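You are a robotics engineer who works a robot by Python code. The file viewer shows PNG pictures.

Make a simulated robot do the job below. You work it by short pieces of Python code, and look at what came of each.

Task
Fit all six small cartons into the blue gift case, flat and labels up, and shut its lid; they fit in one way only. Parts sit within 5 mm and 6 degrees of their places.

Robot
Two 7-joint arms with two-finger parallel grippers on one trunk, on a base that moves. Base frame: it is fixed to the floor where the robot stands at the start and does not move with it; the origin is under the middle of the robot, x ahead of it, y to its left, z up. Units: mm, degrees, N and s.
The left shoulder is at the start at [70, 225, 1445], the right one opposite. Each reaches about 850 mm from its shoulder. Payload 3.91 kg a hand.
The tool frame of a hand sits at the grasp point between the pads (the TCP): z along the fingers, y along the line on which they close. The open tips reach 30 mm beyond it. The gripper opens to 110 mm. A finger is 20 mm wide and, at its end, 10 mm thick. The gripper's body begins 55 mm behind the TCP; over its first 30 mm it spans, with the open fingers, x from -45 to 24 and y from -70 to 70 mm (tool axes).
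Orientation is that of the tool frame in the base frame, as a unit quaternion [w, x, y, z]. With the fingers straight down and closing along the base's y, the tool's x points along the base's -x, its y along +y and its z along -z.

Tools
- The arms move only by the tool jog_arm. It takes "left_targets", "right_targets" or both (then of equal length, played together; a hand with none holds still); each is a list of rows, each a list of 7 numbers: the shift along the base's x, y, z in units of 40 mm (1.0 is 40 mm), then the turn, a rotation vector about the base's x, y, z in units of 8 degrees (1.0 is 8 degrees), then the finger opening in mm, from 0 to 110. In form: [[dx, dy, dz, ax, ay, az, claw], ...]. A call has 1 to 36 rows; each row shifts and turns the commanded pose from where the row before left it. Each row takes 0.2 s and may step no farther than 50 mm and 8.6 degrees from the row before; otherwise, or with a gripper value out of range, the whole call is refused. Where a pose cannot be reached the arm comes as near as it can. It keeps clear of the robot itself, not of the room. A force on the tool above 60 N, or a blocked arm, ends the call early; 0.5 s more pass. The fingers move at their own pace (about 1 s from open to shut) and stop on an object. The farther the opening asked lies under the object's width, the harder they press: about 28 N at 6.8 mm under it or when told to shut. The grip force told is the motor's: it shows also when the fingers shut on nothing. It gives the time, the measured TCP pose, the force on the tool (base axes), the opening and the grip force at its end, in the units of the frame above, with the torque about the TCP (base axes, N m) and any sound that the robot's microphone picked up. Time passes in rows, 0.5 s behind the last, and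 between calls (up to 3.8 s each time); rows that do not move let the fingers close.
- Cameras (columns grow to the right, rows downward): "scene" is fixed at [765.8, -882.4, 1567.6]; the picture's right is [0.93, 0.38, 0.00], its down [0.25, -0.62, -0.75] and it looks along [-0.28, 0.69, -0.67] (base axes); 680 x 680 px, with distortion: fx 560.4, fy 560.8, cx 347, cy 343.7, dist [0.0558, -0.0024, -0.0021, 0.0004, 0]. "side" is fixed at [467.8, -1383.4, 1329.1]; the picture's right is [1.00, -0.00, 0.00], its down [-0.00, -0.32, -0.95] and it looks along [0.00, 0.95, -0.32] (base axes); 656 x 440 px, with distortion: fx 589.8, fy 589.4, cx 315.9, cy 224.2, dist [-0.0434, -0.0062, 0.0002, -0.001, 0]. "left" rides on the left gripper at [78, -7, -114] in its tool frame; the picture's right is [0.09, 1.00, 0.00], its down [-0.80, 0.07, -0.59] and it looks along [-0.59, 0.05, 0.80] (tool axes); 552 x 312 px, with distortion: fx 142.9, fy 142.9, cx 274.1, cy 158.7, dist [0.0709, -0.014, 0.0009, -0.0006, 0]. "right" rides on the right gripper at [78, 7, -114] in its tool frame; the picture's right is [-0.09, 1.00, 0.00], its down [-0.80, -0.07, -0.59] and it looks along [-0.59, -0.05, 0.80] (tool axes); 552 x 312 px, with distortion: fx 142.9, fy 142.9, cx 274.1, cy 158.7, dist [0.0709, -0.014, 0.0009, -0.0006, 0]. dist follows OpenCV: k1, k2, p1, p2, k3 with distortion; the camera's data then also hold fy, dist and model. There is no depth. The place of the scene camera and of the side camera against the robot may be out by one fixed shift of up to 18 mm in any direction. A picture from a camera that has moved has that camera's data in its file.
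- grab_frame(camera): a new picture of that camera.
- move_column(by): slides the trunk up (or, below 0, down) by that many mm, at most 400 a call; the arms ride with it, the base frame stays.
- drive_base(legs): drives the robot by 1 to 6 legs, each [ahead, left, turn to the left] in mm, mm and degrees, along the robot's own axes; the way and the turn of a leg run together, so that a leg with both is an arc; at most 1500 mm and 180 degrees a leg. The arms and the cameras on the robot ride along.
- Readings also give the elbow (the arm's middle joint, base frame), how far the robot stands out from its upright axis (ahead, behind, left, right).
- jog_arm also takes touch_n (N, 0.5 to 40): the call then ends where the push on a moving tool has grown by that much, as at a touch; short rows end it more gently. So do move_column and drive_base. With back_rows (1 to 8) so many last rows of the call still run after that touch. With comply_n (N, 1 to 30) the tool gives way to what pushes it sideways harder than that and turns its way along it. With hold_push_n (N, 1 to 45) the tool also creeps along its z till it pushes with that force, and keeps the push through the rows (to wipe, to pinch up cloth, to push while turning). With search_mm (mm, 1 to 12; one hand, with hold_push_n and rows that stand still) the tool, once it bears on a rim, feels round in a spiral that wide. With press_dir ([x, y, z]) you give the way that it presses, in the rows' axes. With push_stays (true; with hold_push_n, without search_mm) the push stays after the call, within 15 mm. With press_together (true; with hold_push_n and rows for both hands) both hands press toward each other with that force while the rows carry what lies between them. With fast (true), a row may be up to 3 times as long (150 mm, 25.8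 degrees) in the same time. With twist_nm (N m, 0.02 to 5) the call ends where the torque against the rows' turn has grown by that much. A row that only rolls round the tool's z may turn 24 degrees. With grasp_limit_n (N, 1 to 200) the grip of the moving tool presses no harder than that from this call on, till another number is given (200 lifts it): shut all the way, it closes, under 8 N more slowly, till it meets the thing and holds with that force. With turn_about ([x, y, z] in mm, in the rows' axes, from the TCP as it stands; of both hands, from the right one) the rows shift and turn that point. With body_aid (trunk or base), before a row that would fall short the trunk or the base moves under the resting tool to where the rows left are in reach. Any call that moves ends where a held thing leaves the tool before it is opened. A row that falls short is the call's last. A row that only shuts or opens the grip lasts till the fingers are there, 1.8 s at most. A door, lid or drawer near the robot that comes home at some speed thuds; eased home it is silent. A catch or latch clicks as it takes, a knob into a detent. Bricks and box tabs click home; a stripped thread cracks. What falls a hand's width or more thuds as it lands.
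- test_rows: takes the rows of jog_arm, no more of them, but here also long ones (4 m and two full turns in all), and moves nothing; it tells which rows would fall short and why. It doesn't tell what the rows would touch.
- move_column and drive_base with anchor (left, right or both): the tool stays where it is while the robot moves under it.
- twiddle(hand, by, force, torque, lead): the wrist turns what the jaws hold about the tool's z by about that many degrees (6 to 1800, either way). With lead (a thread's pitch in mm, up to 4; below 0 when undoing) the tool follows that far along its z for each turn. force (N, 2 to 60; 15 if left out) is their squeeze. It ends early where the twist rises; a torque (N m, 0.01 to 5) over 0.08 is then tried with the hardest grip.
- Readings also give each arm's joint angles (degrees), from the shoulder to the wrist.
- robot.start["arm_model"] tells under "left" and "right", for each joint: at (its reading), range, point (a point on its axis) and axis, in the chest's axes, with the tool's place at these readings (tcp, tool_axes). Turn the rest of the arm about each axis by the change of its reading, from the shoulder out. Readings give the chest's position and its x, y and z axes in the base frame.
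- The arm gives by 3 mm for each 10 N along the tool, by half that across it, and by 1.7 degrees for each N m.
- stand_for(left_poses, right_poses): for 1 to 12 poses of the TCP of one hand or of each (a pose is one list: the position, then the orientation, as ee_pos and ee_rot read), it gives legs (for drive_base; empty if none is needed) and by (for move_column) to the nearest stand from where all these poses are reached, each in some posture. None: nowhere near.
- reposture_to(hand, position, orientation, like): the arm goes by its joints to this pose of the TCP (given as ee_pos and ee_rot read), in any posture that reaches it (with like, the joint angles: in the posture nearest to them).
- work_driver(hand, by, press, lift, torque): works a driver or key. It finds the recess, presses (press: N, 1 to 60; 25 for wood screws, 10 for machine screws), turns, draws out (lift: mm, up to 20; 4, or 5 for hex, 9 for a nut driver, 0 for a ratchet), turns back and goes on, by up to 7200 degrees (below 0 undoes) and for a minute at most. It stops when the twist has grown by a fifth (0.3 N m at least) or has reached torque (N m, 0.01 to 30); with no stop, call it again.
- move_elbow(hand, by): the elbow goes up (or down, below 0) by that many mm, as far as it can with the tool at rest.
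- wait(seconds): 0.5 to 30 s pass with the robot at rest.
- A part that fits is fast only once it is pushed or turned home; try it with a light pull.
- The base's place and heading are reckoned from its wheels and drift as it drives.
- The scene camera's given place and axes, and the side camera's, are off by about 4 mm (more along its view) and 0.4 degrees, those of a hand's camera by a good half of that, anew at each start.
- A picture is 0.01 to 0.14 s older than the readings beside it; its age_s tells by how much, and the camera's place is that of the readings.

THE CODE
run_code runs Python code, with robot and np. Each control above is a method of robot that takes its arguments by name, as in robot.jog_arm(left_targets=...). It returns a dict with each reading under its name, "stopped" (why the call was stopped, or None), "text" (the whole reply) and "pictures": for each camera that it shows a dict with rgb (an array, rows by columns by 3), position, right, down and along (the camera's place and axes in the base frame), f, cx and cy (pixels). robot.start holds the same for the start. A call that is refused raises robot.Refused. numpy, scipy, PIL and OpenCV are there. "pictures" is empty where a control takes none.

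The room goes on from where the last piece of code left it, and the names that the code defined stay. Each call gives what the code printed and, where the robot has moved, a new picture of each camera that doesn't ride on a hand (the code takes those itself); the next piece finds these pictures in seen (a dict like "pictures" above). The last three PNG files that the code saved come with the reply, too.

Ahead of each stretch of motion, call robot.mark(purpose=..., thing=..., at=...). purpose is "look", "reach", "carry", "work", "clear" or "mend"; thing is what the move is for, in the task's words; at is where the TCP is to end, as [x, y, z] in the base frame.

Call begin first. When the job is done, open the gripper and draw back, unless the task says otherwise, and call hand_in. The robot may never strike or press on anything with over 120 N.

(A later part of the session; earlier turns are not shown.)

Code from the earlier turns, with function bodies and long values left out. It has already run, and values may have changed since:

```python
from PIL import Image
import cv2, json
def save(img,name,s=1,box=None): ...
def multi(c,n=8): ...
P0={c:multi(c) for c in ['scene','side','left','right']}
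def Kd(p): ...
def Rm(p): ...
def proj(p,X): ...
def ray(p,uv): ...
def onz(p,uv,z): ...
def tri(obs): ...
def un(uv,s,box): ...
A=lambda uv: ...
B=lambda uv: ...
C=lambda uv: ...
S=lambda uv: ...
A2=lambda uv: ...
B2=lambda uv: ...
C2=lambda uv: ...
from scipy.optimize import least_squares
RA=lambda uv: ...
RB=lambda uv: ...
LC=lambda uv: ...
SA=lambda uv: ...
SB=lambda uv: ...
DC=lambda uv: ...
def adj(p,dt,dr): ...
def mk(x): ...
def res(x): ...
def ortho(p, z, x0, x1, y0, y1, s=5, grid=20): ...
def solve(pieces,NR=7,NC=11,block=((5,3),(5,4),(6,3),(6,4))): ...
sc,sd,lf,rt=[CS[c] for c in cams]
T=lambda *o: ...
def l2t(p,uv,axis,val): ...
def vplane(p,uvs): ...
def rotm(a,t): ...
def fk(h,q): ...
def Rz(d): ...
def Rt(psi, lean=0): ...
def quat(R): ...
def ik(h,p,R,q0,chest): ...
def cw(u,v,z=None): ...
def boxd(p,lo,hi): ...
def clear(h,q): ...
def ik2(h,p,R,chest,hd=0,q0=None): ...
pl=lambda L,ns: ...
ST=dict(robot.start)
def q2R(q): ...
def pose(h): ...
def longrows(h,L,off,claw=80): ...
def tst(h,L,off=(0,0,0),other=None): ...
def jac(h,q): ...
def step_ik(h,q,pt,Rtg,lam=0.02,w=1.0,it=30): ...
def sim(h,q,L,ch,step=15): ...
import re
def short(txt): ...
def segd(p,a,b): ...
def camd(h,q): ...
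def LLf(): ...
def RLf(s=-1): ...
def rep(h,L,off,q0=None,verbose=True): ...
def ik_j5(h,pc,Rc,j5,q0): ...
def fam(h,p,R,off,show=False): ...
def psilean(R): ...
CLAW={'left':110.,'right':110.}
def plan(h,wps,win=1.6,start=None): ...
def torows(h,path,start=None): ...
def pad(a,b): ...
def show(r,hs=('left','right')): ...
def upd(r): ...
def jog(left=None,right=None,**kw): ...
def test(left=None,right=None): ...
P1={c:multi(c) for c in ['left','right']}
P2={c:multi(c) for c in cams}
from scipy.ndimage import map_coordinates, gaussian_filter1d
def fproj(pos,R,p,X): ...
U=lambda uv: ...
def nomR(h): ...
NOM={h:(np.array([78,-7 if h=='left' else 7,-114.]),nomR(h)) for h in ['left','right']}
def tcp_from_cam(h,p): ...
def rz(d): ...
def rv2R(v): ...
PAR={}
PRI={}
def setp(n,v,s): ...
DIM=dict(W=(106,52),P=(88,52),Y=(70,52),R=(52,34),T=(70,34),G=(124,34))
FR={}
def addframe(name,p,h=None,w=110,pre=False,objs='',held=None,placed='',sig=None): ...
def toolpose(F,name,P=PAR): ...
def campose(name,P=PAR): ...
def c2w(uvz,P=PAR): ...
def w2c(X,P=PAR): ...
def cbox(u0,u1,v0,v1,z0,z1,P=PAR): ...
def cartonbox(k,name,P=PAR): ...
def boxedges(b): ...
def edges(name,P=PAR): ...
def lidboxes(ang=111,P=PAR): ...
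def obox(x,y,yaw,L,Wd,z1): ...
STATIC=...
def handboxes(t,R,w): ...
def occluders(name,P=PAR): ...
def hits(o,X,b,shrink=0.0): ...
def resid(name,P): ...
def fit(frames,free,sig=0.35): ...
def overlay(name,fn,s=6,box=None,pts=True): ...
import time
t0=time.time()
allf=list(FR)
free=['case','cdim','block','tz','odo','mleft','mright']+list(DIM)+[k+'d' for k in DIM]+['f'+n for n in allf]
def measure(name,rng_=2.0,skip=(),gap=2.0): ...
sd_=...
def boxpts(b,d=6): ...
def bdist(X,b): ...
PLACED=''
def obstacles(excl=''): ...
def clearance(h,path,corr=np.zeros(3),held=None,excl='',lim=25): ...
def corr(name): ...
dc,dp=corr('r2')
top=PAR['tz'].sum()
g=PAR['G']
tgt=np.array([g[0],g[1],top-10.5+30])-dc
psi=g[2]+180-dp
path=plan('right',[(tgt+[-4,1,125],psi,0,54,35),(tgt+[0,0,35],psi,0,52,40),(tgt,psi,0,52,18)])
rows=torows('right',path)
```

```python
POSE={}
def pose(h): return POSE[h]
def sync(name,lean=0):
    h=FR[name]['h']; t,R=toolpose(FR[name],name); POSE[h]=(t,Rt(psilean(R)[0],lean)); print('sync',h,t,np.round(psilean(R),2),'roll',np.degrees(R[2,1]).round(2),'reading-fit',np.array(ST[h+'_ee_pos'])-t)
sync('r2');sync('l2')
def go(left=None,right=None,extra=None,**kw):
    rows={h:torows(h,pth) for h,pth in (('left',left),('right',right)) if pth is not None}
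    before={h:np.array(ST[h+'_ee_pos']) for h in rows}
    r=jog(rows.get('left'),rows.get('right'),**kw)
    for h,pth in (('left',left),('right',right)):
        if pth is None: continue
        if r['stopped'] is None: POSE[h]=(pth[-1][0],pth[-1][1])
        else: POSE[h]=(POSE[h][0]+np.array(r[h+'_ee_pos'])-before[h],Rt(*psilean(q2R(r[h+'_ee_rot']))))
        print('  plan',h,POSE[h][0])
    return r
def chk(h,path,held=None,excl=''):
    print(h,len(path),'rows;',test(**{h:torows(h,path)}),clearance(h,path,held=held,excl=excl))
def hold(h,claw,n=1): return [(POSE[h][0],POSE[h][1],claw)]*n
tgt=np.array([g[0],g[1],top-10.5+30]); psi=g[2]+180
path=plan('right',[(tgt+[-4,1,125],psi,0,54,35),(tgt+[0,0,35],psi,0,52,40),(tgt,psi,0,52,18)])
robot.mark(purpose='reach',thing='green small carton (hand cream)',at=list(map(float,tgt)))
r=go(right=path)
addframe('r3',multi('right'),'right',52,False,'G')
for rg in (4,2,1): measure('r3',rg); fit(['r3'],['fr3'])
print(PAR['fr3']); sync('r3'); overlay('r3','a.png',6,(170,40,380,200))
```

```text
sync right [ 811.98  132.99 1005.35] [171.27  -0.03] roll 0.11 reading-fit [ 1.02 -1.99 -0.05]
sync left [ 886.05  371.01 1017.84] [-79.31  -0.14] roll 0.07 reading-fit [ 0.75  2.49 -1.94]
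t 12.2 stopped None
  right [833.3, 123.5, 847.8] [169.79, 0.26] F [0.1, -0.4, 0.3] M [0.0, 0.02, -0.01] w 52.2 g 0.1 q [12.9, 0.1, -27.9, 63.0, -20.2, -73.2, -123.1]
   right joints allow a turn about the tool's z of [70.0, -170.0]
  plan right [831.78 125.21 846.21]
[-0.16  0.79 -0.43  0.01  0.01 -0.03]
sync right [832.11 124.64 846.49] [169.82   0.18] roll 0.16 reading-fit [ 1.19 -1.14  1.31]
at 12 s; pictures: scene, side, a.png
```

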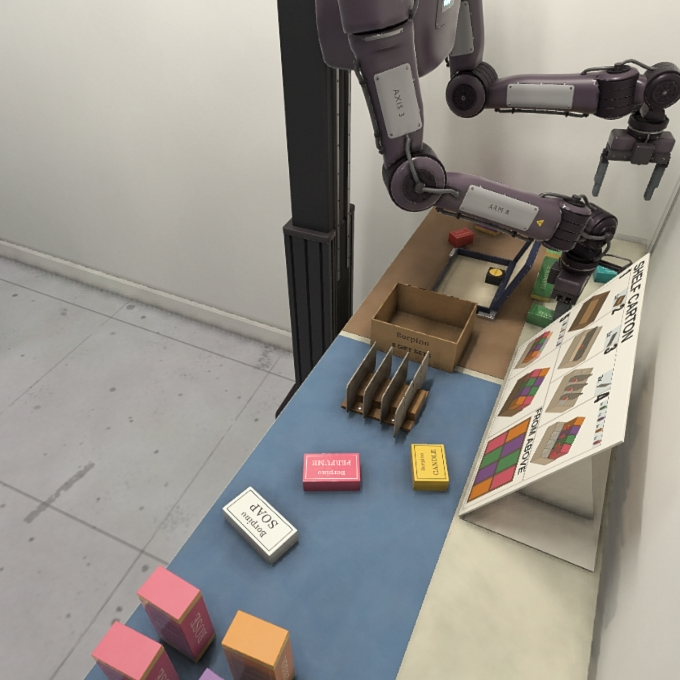

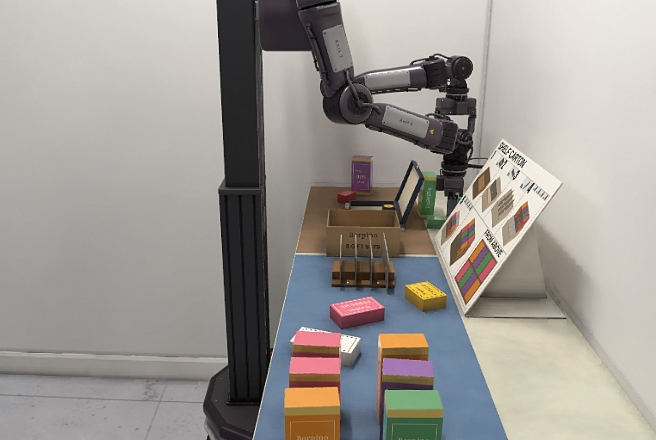

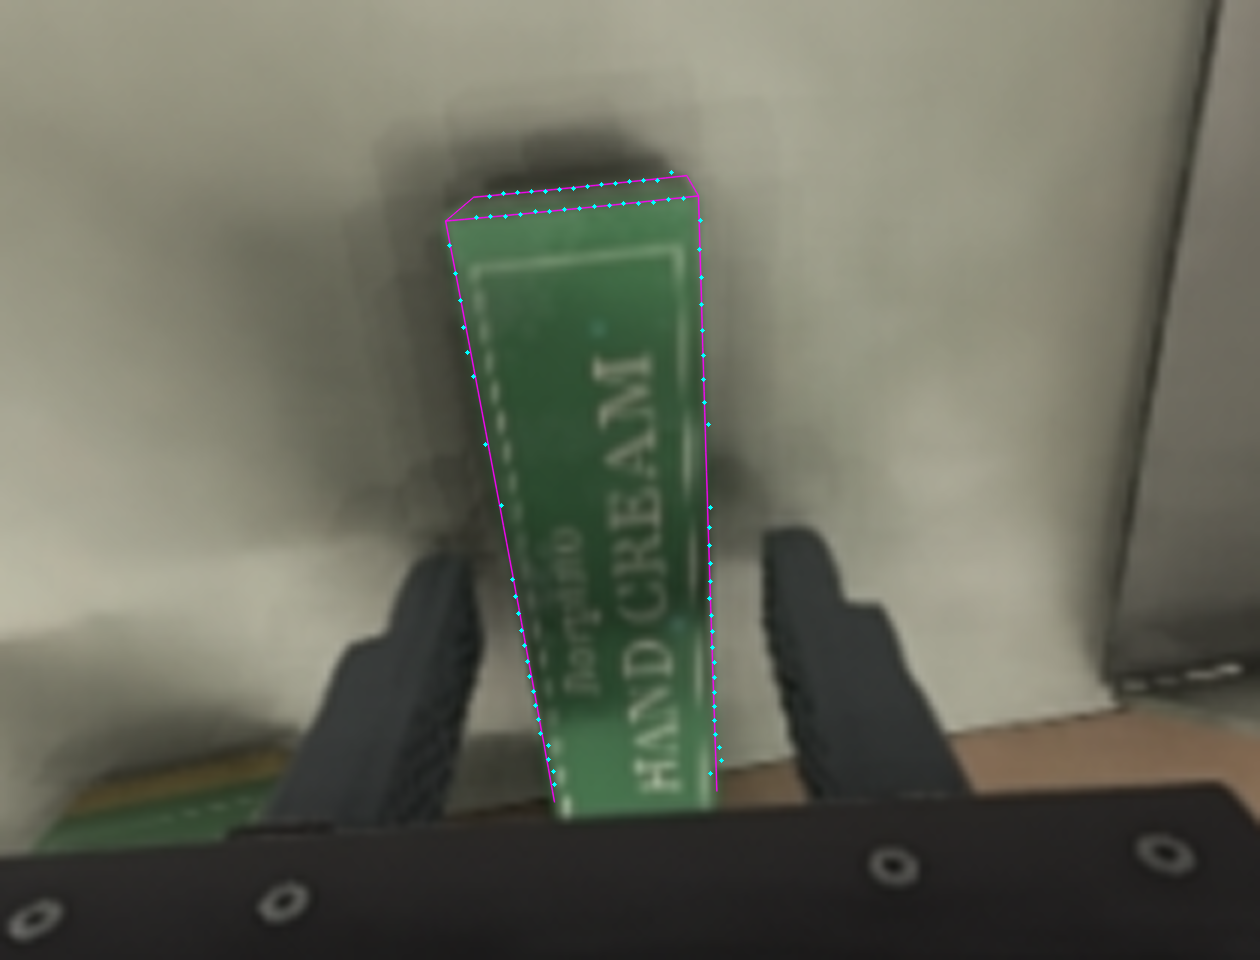

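```python
r=go(right=hold('right',29.0))
setp('hG',[0,0,10.3,0,0],[3,2,2,2,1])
addframe('r4',multi('right'),'right',34,False,'G',held='G')
for rg in (3,2,1): measure('r4',rg); sd_=fit(['r4'],['hG'])
print(PAR['hG'],sd_)
def fingers(name,fn,box=(215,100,335,185),s=11):
    F=FR[name];pos,Rc=campose(name);t,R=toolpose(F,name);w=F['w']
    im=cv2.resize(F['p']['rgb'][box[1]:box[3],box[0]:box[2]],None,fx=s,fy=s,interpolation=cv2.INTER_CUBIC)
    im=(255*(im/255.)**0.65).astype(np.uint8)
    for sg in (1,-1):
        for seq in ([[10,w/2,-30],[10,w/2,30],[-10,w/2,30],[-10,w/2,-30]],[[10,w/2,30],[10,w/2+10,30],[10,w/2+10,5]]):
            X=t+(np.array(seq,float)*[1,sg,1])@R.T; u,_=fproj(pos,Rc,F['p'],X); u=(u-box[:2]+0.5)*s-0.5
            cv2.polylines(im,[np.round(u).astype(np.int32)],False,(255,0,255),1,cv2.LINE_AA)
    Image.fromarray(im).save(fn)
overlay('r4','a.png',6,(170,40,380,200)); fingers('r3','b.png'); fingers('l2','c.png',(200,105,360,185),9)
```

```text
t 13.2 stopped None
  right [834.4, 124.0, 848.2] [169.79, 0.13] F [1.2, 0.3, 0.0] M [-0.01, -0.03, 0.03] w 34.6 g 19.3 q [12.8, 0.1, -27.9, 63.2, -20.2, -73.4, -123.0]
   left_mean force [0.01, 0.28, 0.02]
   right_mean force [0.08, 0.07, 0.01]
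   right joints allow a turn about the tool's z of [70.0, -170.0]
  plan right [832.11 124.64 846.49]
[-0.33  0.42  8.13 -0.11 -0.12] {'hG': array([0.19, 0.16, 1.12, 0.23, 0.43])}
at 13 s; pictures: scene, side, a.png, b.png, c.png
```

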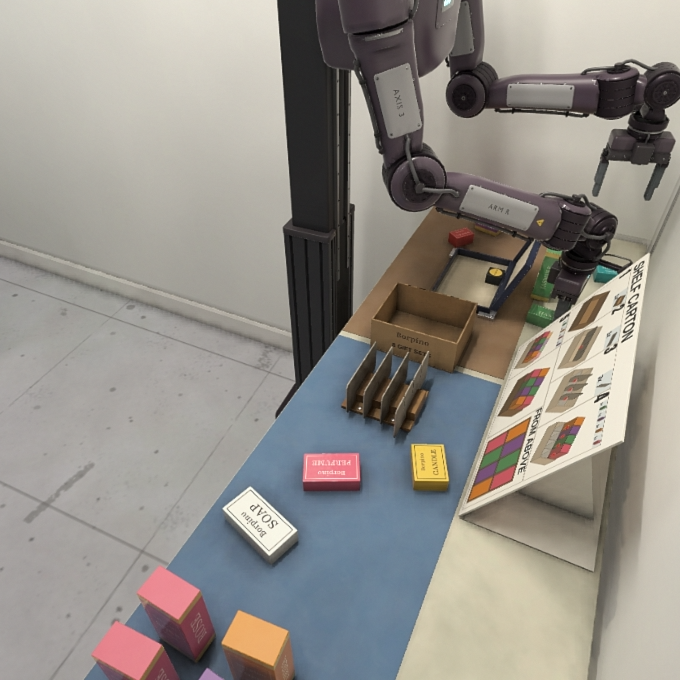

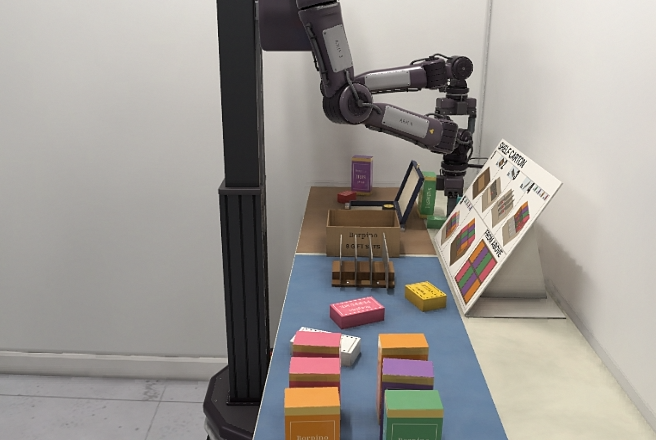

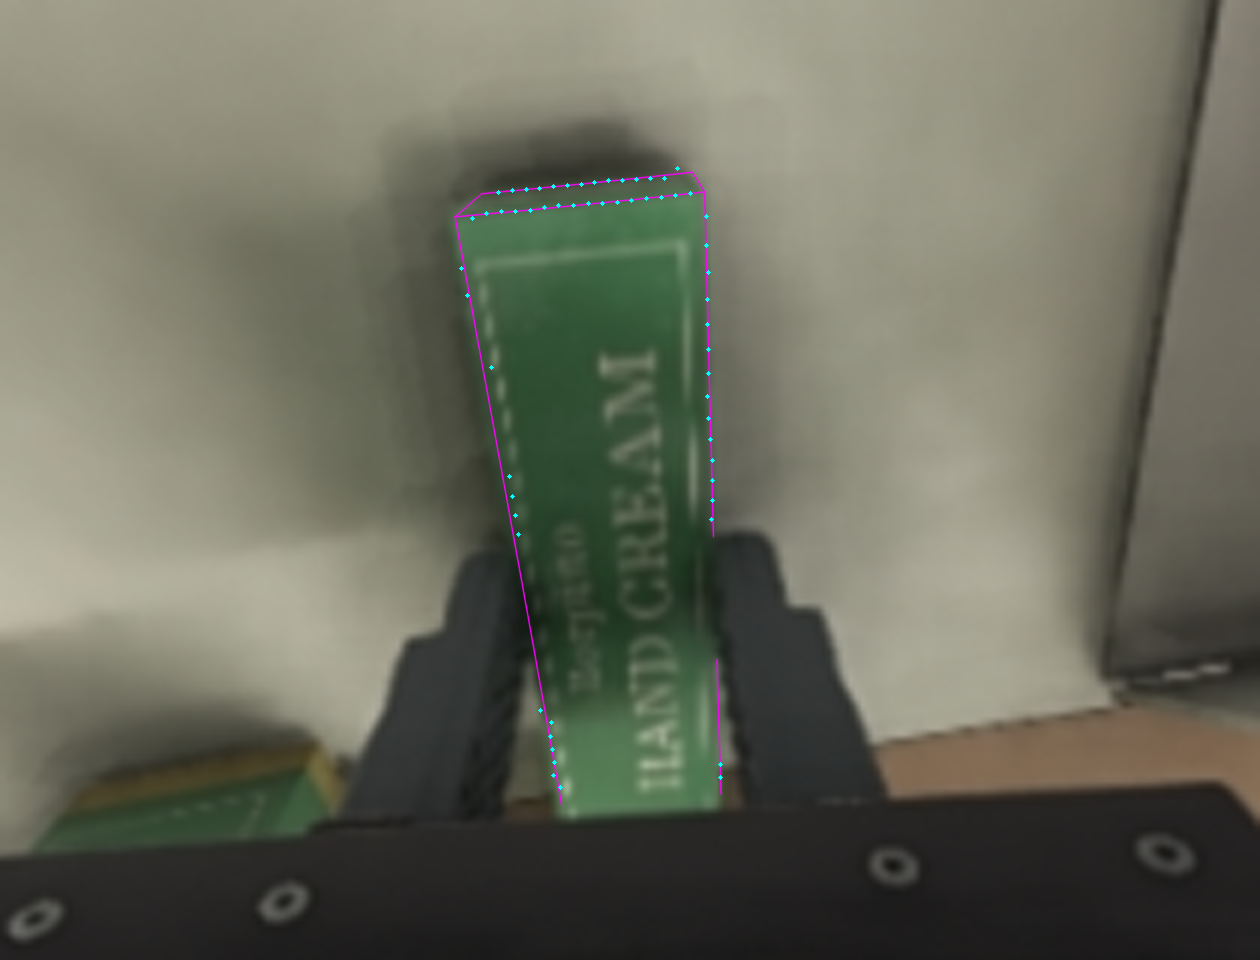

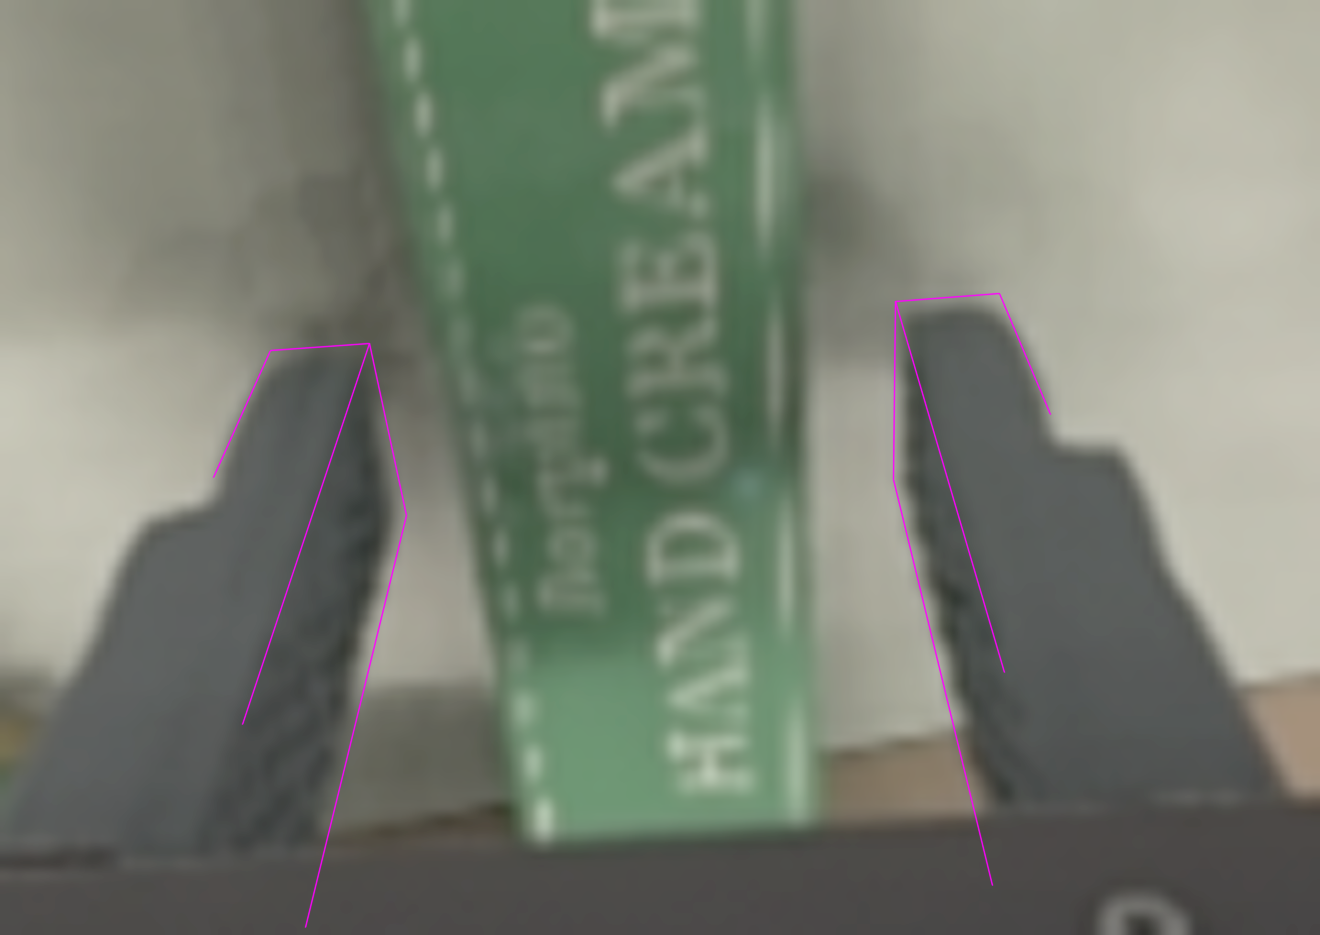

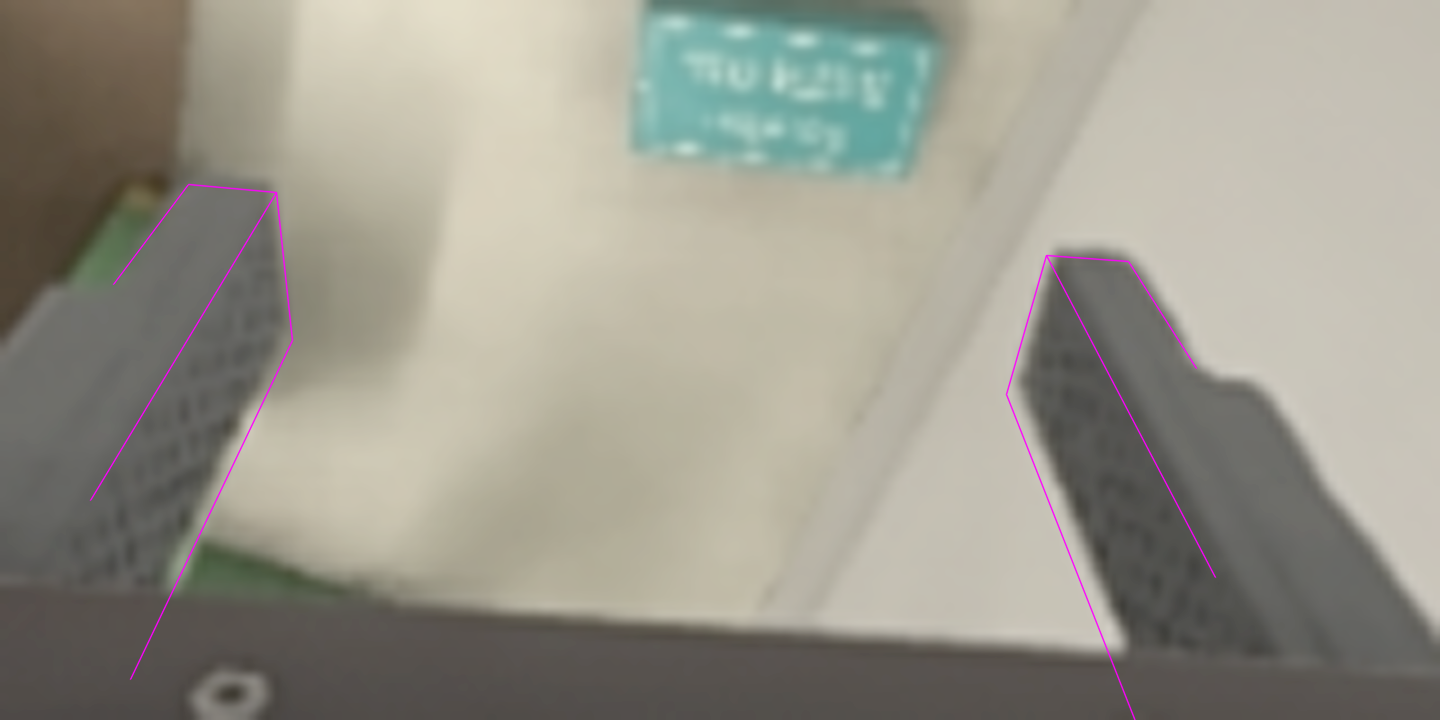

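```python
PAR['hG'][2]=9.7
SLOT=dict(G=(63.2,180.2,0),T=(108.6,125.5,90),R=(73,81,90),P=(44.9,135,0),W=(26.9,54,90),Y=(90.6,27.3,0))
def target(k,zbot,psi0,uv=None,dyaw=0):
    """TCP pose that puts held carton k at its slot with its bottom at zbot"""
    u,v,yw=SLOT[k]
    if uv is not None: u,v=uv
    g=PAR['h'+k]; H=PAR['tz'][1]
    psi=PAR['case'][2]+yw+dyaw+g[3]; 
    psi=min([psi+180*i for i in range(-3,4)],key=lambda a:abs(a-psi0))
    R=Rt(psi); Rl=rv2R([0,g[4],0])@rz(g[3])@np.diag([1.,-1,-1])
    bot=R@(np.array([g[0],g[1],30-g[2]])+Rl@[0,0,-H])
    return c2w([u,v,zbot])[0]-bot,psi
t,psi=target('G',824.5,177); p0=POSE['right'][0]; print(t,psi)
path=plan('right',[(p0+[0,0,25],169.8,0,29,18),([832,124,1008],171,0,29,42),([790,124,1016],172,3,29,42),([680,128,1014],175,8,29,42),([t[0]+12,t[1],970],psi,5,29,42),(t+[0,0,35],psi,0,29,40),(t,psi,0,29,20)])
chk('right',path,held='G')
```

```text
[627.05 132.17 872.16] 176.7470416017527
right 15 rows; every row is in reach {('load', 'lid'): (6.7, 14), ('load', 'w0'): (5.2, 14), ('load', 'w1'): (5.0, 14), ('load', 'w3'): (4.9, 14), ('hand', 'w3'): (22.7, 14)}
at 13 s; pictures: scene, side
```

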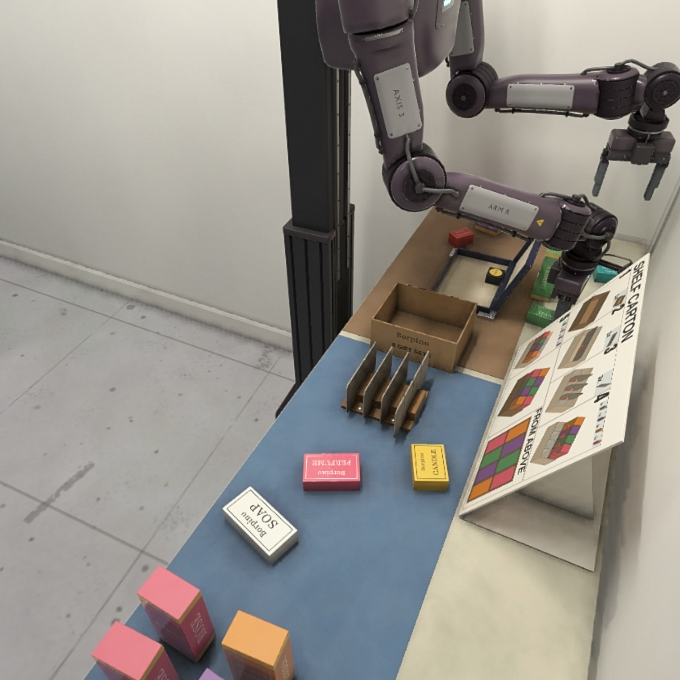

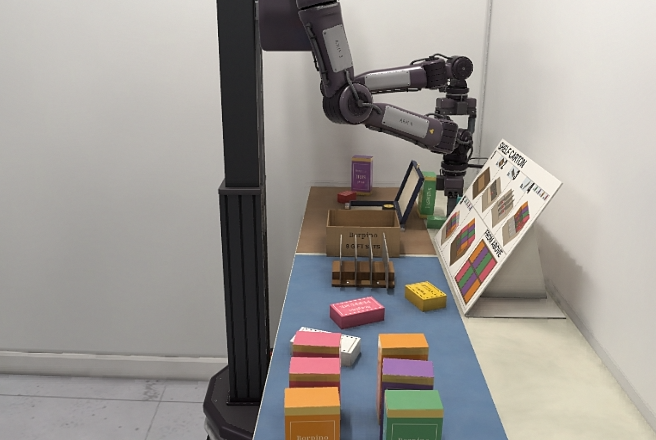

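```python
c_=clearance('right',path[:12],held='G',lim=40); print(c_)
assert c_[('load','lid')][0]>10
robot.mark(purpose='carry',thing='green small carton (hand cream) into the gift case',at=list(map(float,t+[0,0,-20])))
r=go(right=path)
addframe('r5',multi('right'),'right',34,False,'CG',held='G')
SK=('Co0',)
setp('hG',PAR['hG'],[1.5,1,0.8,1,1])
for rg in (3,2,1): measure('r5',rg,skip=SK); sd_=fit(['r5'],['hG','fr5'])
def where(k,name):
    c,R,hs=cartonbox(k,name); S_=np.array([[1,1],[1,-1],[-1,-1],[-1,1]]); B_=w2c(c+np.c_[S_*hs[:2],np.full(4,-hs[2])]@R.T)
    yaw=(np.degrees(np.arctan2(R[1,0],R[0,0]))-PAR['case'][2]-SLOT[k][2]+90)%180-90
    print(k,'bottom centre',B_.mean(0),'yaw err',round(yaw,2),'u',B_[:,0].min().round(2),B_[:,0].max().round(2),'v',B_[:,1].min().round(2),B_[:,1].max().round(2),'z',B_[:,2].round(1))
    return B_.mean(0),yaw
print(PAR['hG'],PAR['fr5'],sd_); where('G','r5'); sync('r5'); overlay('r5','a.png',5,(110,0,390,200))
```

```text
{('hand', 'jas'): (27.4, 0), ('hand', 'lid'): (27.6, 1), ('hand', 'sign'): (34.7, 0), ('load', 'lid'): (8.3, 5)}
Traceback (most recent call last):
  File "code35", line 3, in <module>
    assert c_[('load','lid')][0]>10
           ^^^^^^^^^^^^^^^^^^^^^^^^
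AssertionError
at 13 s; pictures: none, as the robot has not moved
```

```python
path=plan('right',[(p0+[0,0,25],169.8,0,29,18),([840,124,960],170,0,29,42),([838,124,1022],171,1,29,42),([780,124,1026],172,4,29,42),([680,128,1020],175,8,29,42),([t[0]+12,t[1],970],psi,5,29,42),(t+[0,0,35],psi,0,29,40),(t,psi,0,29,20)])
c_=clearance('right',path[:13],held='G',lim=40); tx=test(right=torows('right',path)); print(c_,tx)
assert c_[('load','lid')][0]>13 and 'every row' in tx
robot.mark(purpose='carry',thing='green small carton (hand cream) into the gift case',at=list(map(float,t+[0,0,-20])))
r=go(right=path)
addframe('r5',multi('right'),'right',34,False,'CG',held='G')
SK=('Co0',)
setp('hG',PAR['hG'],[1.5,1,0.8,1,1])
for rg in (3,2,1): measure('r5',rg,skip=SK); sd_=fit(['r5'],['hG','fr5'])
def where(k,name):
    c,R,hs=cartonbox(k,name); S_=np.array([[1,1],[1,-1],[-1,-1],[-1,1]]); B_=w2c(c+np.c_[S_*hs[:2],np.full(4,-hs[2])]@R.T)
    yaw=(np.degrees(np.arctan2(R[1,0],R[0,0]))-PAR['case'][2]-SLOT[k][2]+90)%180-90
    print(k,'bottom centre',B_.mean(0),'yaw err',round(yaw,2),'u',B_[:,0].min().round(2),B_[:,0].max().round(2),'v',B_[:,1].min().round(2),B_[:,1].max().round(2),'z',B_[:,2].round(1))
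    return B_.mean(0),yaw
print(PAR['hG'],PAR['fr5'],sd_); where('G','r5'); sync('r5'); overlay('r5','a.png',5,(110,0,390,200))
```

```text
{('hand', 'jas'): (27.4, 0), ('hand', 'lid'): (27.6, 0), ('hand', 'sign'): (34.7, 0), ('load', 'lid'): (16.8, 10)} every row is in reach
t 16.9 stopped None
  right [627.3, 130.6, 872.7] [176.91, -0.11] F [0.3, 0.4, -0.6] M [0.03, 0.03, 0.02] w 34.6 g 17.4 q [-10.2, 19.4, -45.5, 99.2, -25.8, -76.8, -103.2]
   right joints allow a turn about the tool's z of [180.0, -180.0]
  plan right [627.05 132.17 872.16]
[ 0.18  0.14  9.93 -0.05 -0.29] [ 0.22 -0.33  0.77 -0.11  0.03  0.07] {'hG': array([0.1 , 0.17, 0.65, 0.23, 0.36]), 'fr5': array([0.22, 0.28, 0.4 , 0.1 , 0.1 , 0.09])}
G bottom centre [ 63.47 180.43 826.02] yaw err 0.08 u 1.45 125.49 v 163.34 197.51 z [825.5 825.7 826.5 826.4]
sync right [626.96 131.88 873.45] [176.89  -0.1 ] roll 0.27 reading-fit [ 0.34 -1.28 -0.75]
at 17 s; pictures: scene, side, a.png
```

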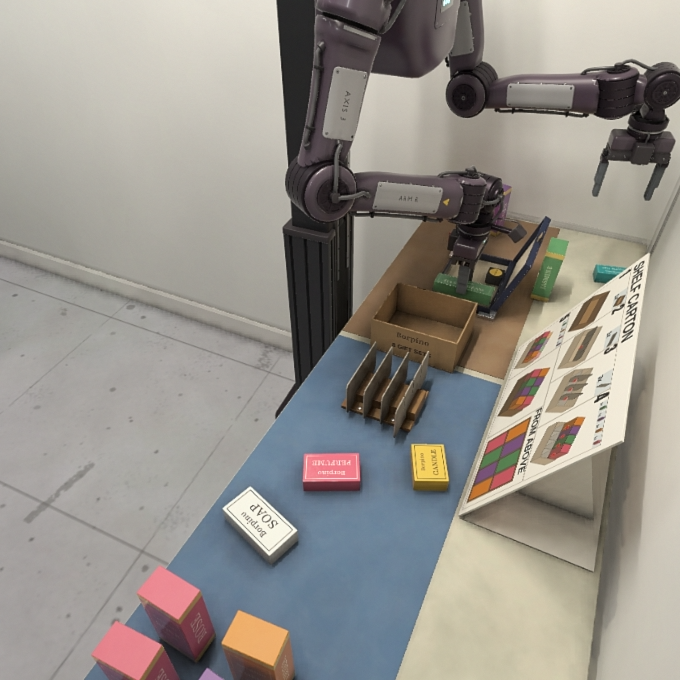

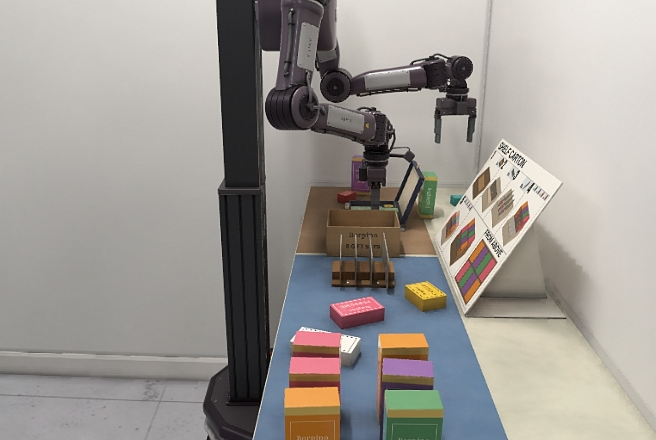

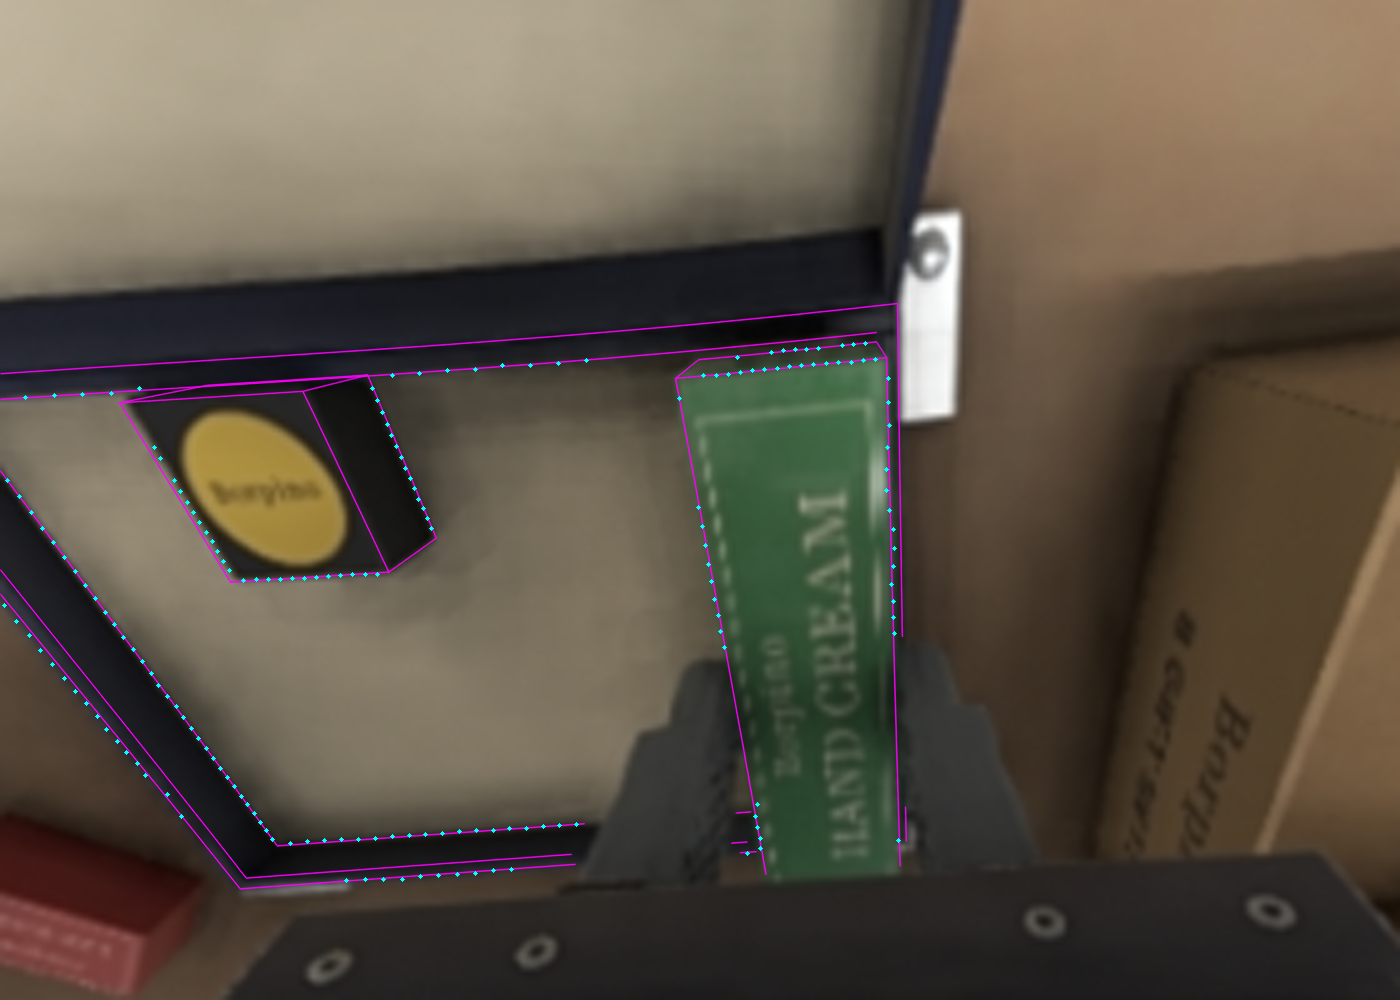

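```python
allf=[n for n in FR if n!='r4']; free=['case','cdim','block','tz','odo','mleft','mright','hG']+list(DIM)+[k+'d' for k in DIM]+['f'+n for n in allf]
sd_=fit(allf,free)
for n in ['case','cdim','block','tz','mright','hG']: print(n,PAR[n],sd_[n])
b,yaw=where('G','r5'); sync('r5')
Lu,Lv=PAR['cdim'][:2]
def shift(du,dv,dz): return rz(PAR['case'][2])@np.array([du,-dv,dz])
d=shift(Lu/2-b[0],Lv-18.1-b[1],0); print(d)
p0,R_=POSE['right']; psi=psilean(R_)[0]%360; dz=PAR['cdim'][3]-b[2]-1.5
path=[(p0+d+[0,0,z],Rt(psi),29) for z in np.r_[-2,np.linspace(-5,dz+3,5),dz+1.5,dz]]
r=go(right=path,touch_n=4)
print(r['text'][:600])
```

```text
case [573.62 315.12  -3.17] [0.87 0.88 0.14]
cdim [126.07 197.57   4.3  804.61 819.72] [0.31 0.45 0.31 0.78 0.79]
block [ 90.95  55.21  88.73 828.03] [0.28 0.3  0.28 0.8 ]
tz [799.55  27.38] [1.08 1.03]
mright [-2.36  1.09 -0.3  -0.01 -0.05 -0.17] [0.69 0.69 0.85 0.08 0.1  0.1 ]
hG [-0.04  0.2   9.99 -0.04 -0.31] [0.62 0.61 0.72 0.25 0.4 ]
G bottom centre [ 63.12 180.11 825.76] yaw err 0.07 u 1.12 125.12 v 163.07 197.14 z [825.2 825.4 826.3 826.2]
sync right [627.   132.16 873.14] [176.87  -0.12] roll 0.2 reading-fit [ 0.3  -1.56 -0.44]
[-0.05  0.64  0.  ]
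t 19.2 stopped stopped in row 8 (right hand): the force on the tool changed by as much as was asked; the commanded pose now lies on the row's line, as far along as the tool got
  right [628.8, 131.7, 853.8] [176.79, 0.24] F [-0.1, -0.1, -0.7] M [-0.01, -0.03, 0.03] w 34.6 g 17.1 q [-7.7, 19.9, -48.5, 95.0, -23.9, -73.4, -102.5]
   right joints allow a turn about the tool's z of [170.0, -180.0]
   stopped in row 8 (right hand) the force on the tool changed by as much as was asked; the commanded pose now lies on the row's line, as far along as the tool got
  plan right [628.5  133.26 854.24]
time: 19.2
left_ee_pos: [886.5, 373.0, 1016.1]
left_ee_rot: [0.0, 0.638, 0.77, 0.0]
left_ft_force: [-0.2, 0.7, -0.3]
left_moment: [0.04, 0.02, 0.04]
left_gripper_width: 91.7
left_grasp_force: 0.1
left_joint angles: [11.5, 1.9, -9.1, 90.5, 17.9, -102.0, -88.3]
left_elbow: [529.1, 405.6, 1155.1]
right_ee_pos: [628.8, 131.7, 853.8]
right_ee_rot: [0.002, 1.0, -0.028, 0.002]
right_ft_force: [-0.1, -0.1, -0.7]
right_moment: [-0.01, -0.03, 0.03]
right_gripper_width: 34.6
right_grasp_force: 17.1
right_joint angles: [-7.7, 19.9, -48.5, 95.0, -23.9, -73.4, -102.5]
right_elbow: [427.6, -141.1, 1158.6]
ri
at 19 s; pictures: scene, side
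```

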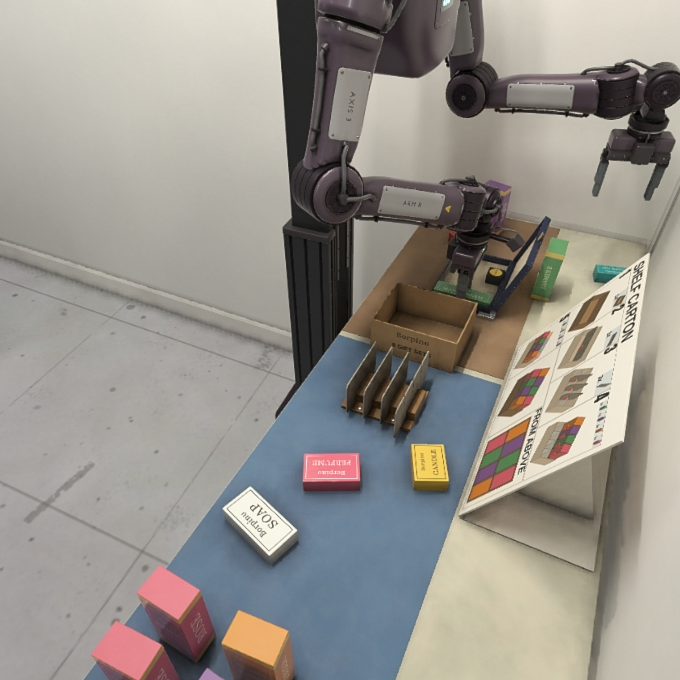

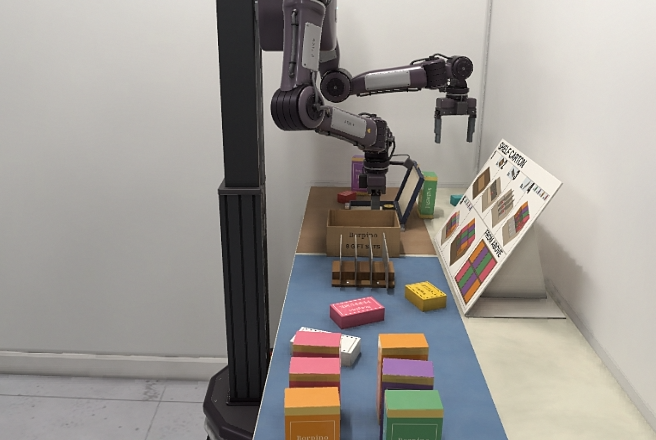

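```python
def look(name,h,w,objs,held=None,free=(),rgs=(3,2,1),box=None,s=5,fn='a.png',skip=('Co0',)):
    addframe(name,multi(h),h,w,False,objs,held=held,placed=PLACED)
    for rg in rgs: measure(name,rg,skip=skip); sd_=fit([name],list(free)+['f'+name])
    for n in list(free)+['f'+name]: print(n,PAR[n],sd_[n])
    sync(name); overlay(name,fn,s,box)
look('r6','right',34,'CG','G',['hG'],box=(110,0,390,200)); where('G','r6')
```

```text
hG [ 0.07  0.46  9.65 -0.36  0.36] [0.13 0.2  0.66 0.26 0.83]
fr6 [ 0.5   0.62  1.13 -0.04  0.04 -0.02] [0.2  0.19 0.29 0.09 0.09 0.09]
sync right [627.58 132.77 852.73] [176.7   0.1] roll 0.24 reading-fit [ 1.22 -1.07  1.07]
G bottom centre [ 64.27 179.75 805.01] yaw err 0.23 u 2.23 126.32 v 162.54 196.96 z [805.4 805.6 804.6 804.4]
at 19 s; pictures: a.png
```

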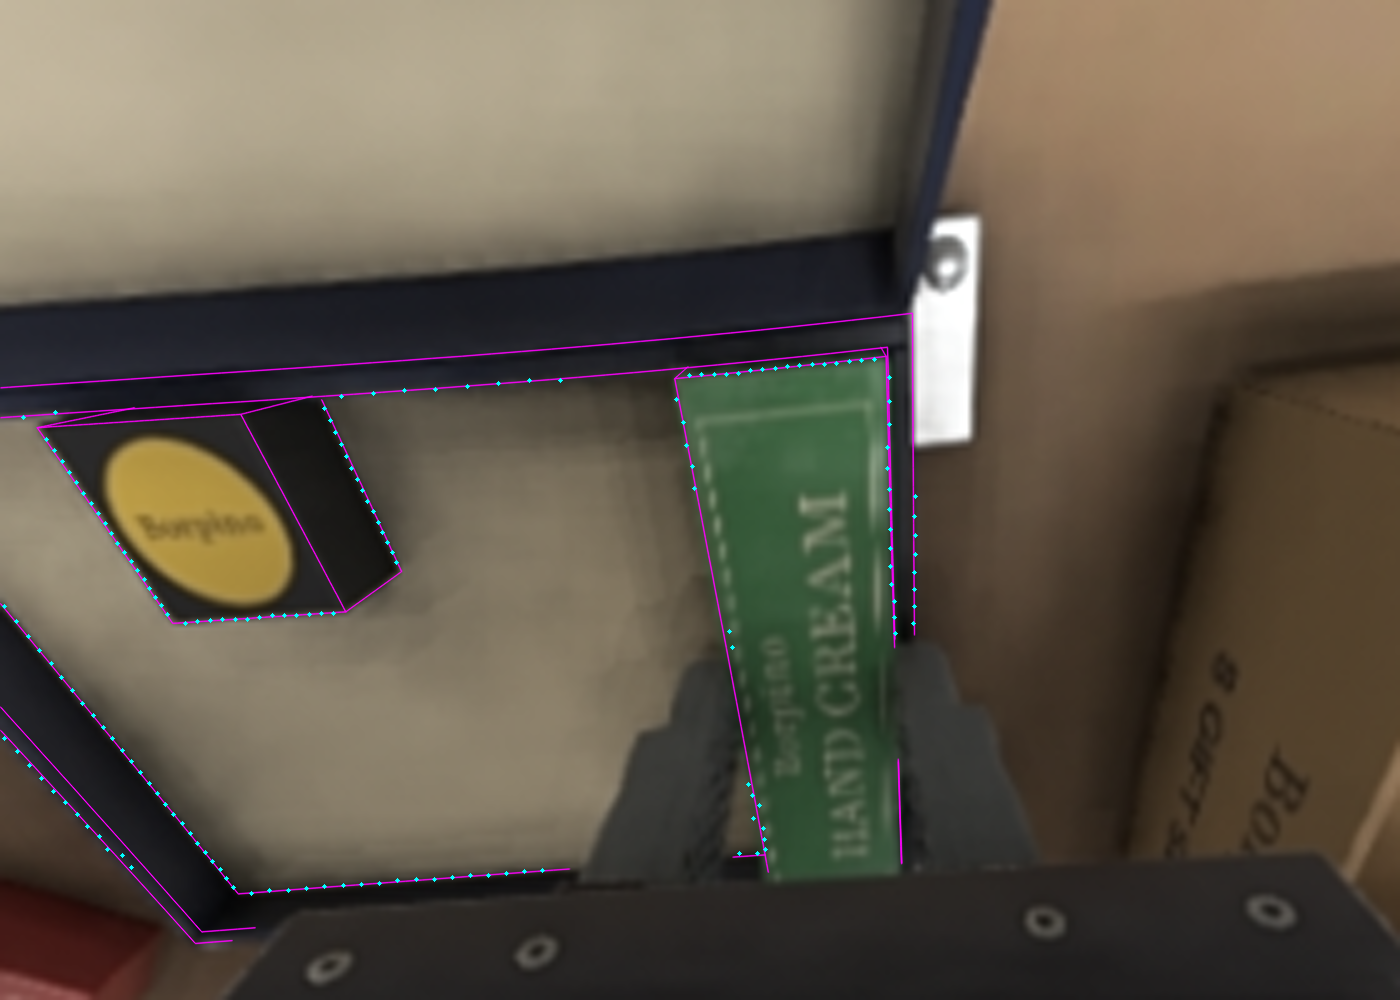

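```python
setp('pG',[63.8,179.8,0],[1,1,1]); PLACED='G'
top=PAR['tz'].sum(); p0,R_=POSE['right']; psi=psilean(R_)[0]%360
rel=hold('right',45)
CLAW['right']=45
gP=PAR['P']
pr_=plan('right',[(p0+[0,0,22],psi,0,48,16),(p0+[0,-8,85],psi-12,0,56,40),([650,-40,950],130,0,66,45),([650,-200,950],85,0,70,45),([570,-365,930],35,0,70,45),([gP[0],gP[1],900],gP[2],0,70,30)])
CLAW['right']=29
pr_=rel+pr_
chk('right',pr_)
sync('l2'); gT=PAR['T']; tT=np.array([gT[0],gT[1],top-8+30])
pl_=plan('left',[(tT+[-8,4,110],gT[2]-90,0,90,35),(tT+[0,0,35],gT[2]-90,0,88,35),(tT,gT[2]-90,0,88,16)])
chk('left',pl_)
```

```text
right 24 rows; every row is in reach {('hand', 'lid'): (21.3, 0), ('hand', 'w3'): (3.0, 0), ('hand', 'G'): (4.8, 0)}
sync left [ 886.15  370.95 1017.76] [-79.3   -0.14] roll 0.08 reading-fit [ 0.35  2.05 -1.66]
left 8 rows; every row is in reach {('hand', 'backwall'): (21.5, 7), ('hand', 'T'): (9.0, 6)}
at 19 s; pictures: scene, side
```

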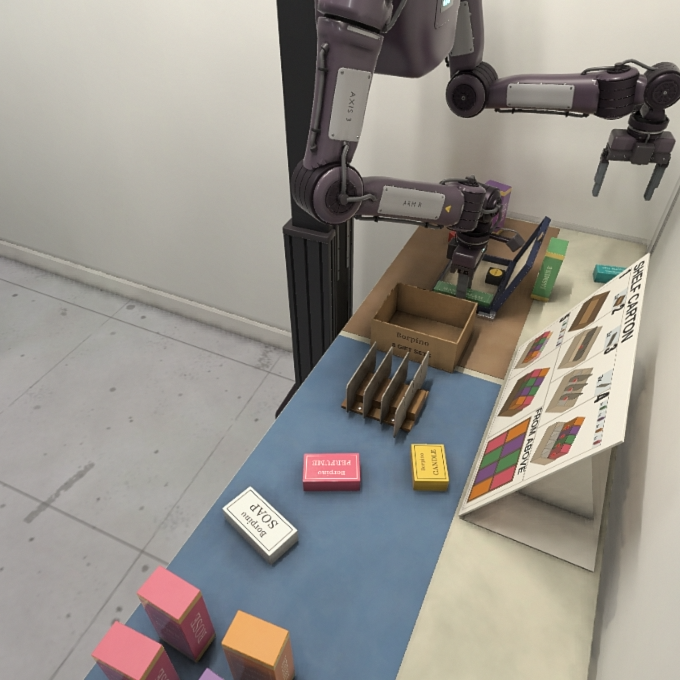

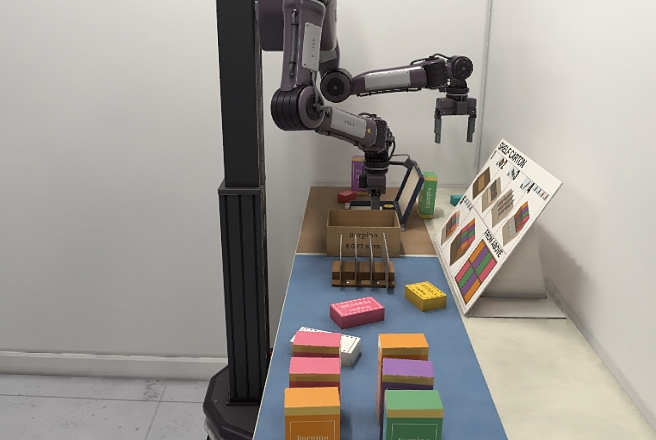

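```python
robot.mark(purpose='clear',thing='green small carton (hand cream)',at=list(map(float,p0)))
r=go(right=rel)
robot.mark(purpose='reach',thing='teal small carton (bath oil); right hand to the pink carton',at=list(map(float,tT)))
n=len(pr_)-1-len(pl_)
r=go(left=hold('left',92,n)+pl_,right=pr_[1:])
look('l3','left',88,'T',rgs=(4,2,1),box=(170,40,380,200),s=6)
look('r7','right',70,'P',rgs=(4,2,1),box=(60,0,490,200),s=3,fn='b.png')
```

```text
t 19.9 stopped None
  right [628.8, 131.5, 853.4] [176.79, 0.24] F [0.9, 0.3, -0.1] M [-0.03, 0.02, -0.04] w 45.3 g 0.1 q [-7.7, 19.9, -48.5, 94.9, -24.0, -73.4, -102.5]
   left_mean force [0.09, 0.03, 0.26]
   right_mean force [-0.01, 0.19, -0.46]
   right joints allow a turn about the tool's z of [170.0, -180.0]
  plan right [627.58 132.77 852.73]
t 27.0 stopped None
  left [921.5, 348.3, 848.1] [-80.34, -0.07] F [0.1, -0.2, -0.1] M [0.0, -0.03, -0.02] w 89.1 g 0.1 q [23.0, -5.2, -2.7, 47.5, 10.5, -70.3, -85.9]
  right [543.0, -396.0, 899.0] [23.54, 0.43] F [-0.3, -0.1, 0.9] M [0.06, 0.02, -0.02] w 69.9 g 0.1 q [5.6, -1.3, 72.1, 84.3, 49.2, -82.1, -144.2]
   left joints allow a turn about the tool's z of [240.0, -40.0]
   right joints allow a turn about the tool's z of [360.0, -220.0]
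  plan left [920.62 346.4  848.92]
  plan right [ 542.36 -394.94  900.  ]
fl3 [-2.35  0.26  0.96 -0.05  0.02  0.  ] [0.13 0.25 0.34 0.12 0.12 0.11]
sync left [918.7  347.29 851.13] [-80.27  -0.18] roll -0.11 reading-fit [ 2.8   1.01 -3.03]
fr7 [-0.08  3.31 -1.01  0.06  0.01  0.09] [0.2  0.19 0.43 0.12 0.12 0.11]
sync right [ 542.67 -392.37  898.25] [23.53  0.29] roll 0.36 reading-fit [ 0.33 -3.63  0.75]
at 27 s; pictures: scene, side, a.png, b.png
```

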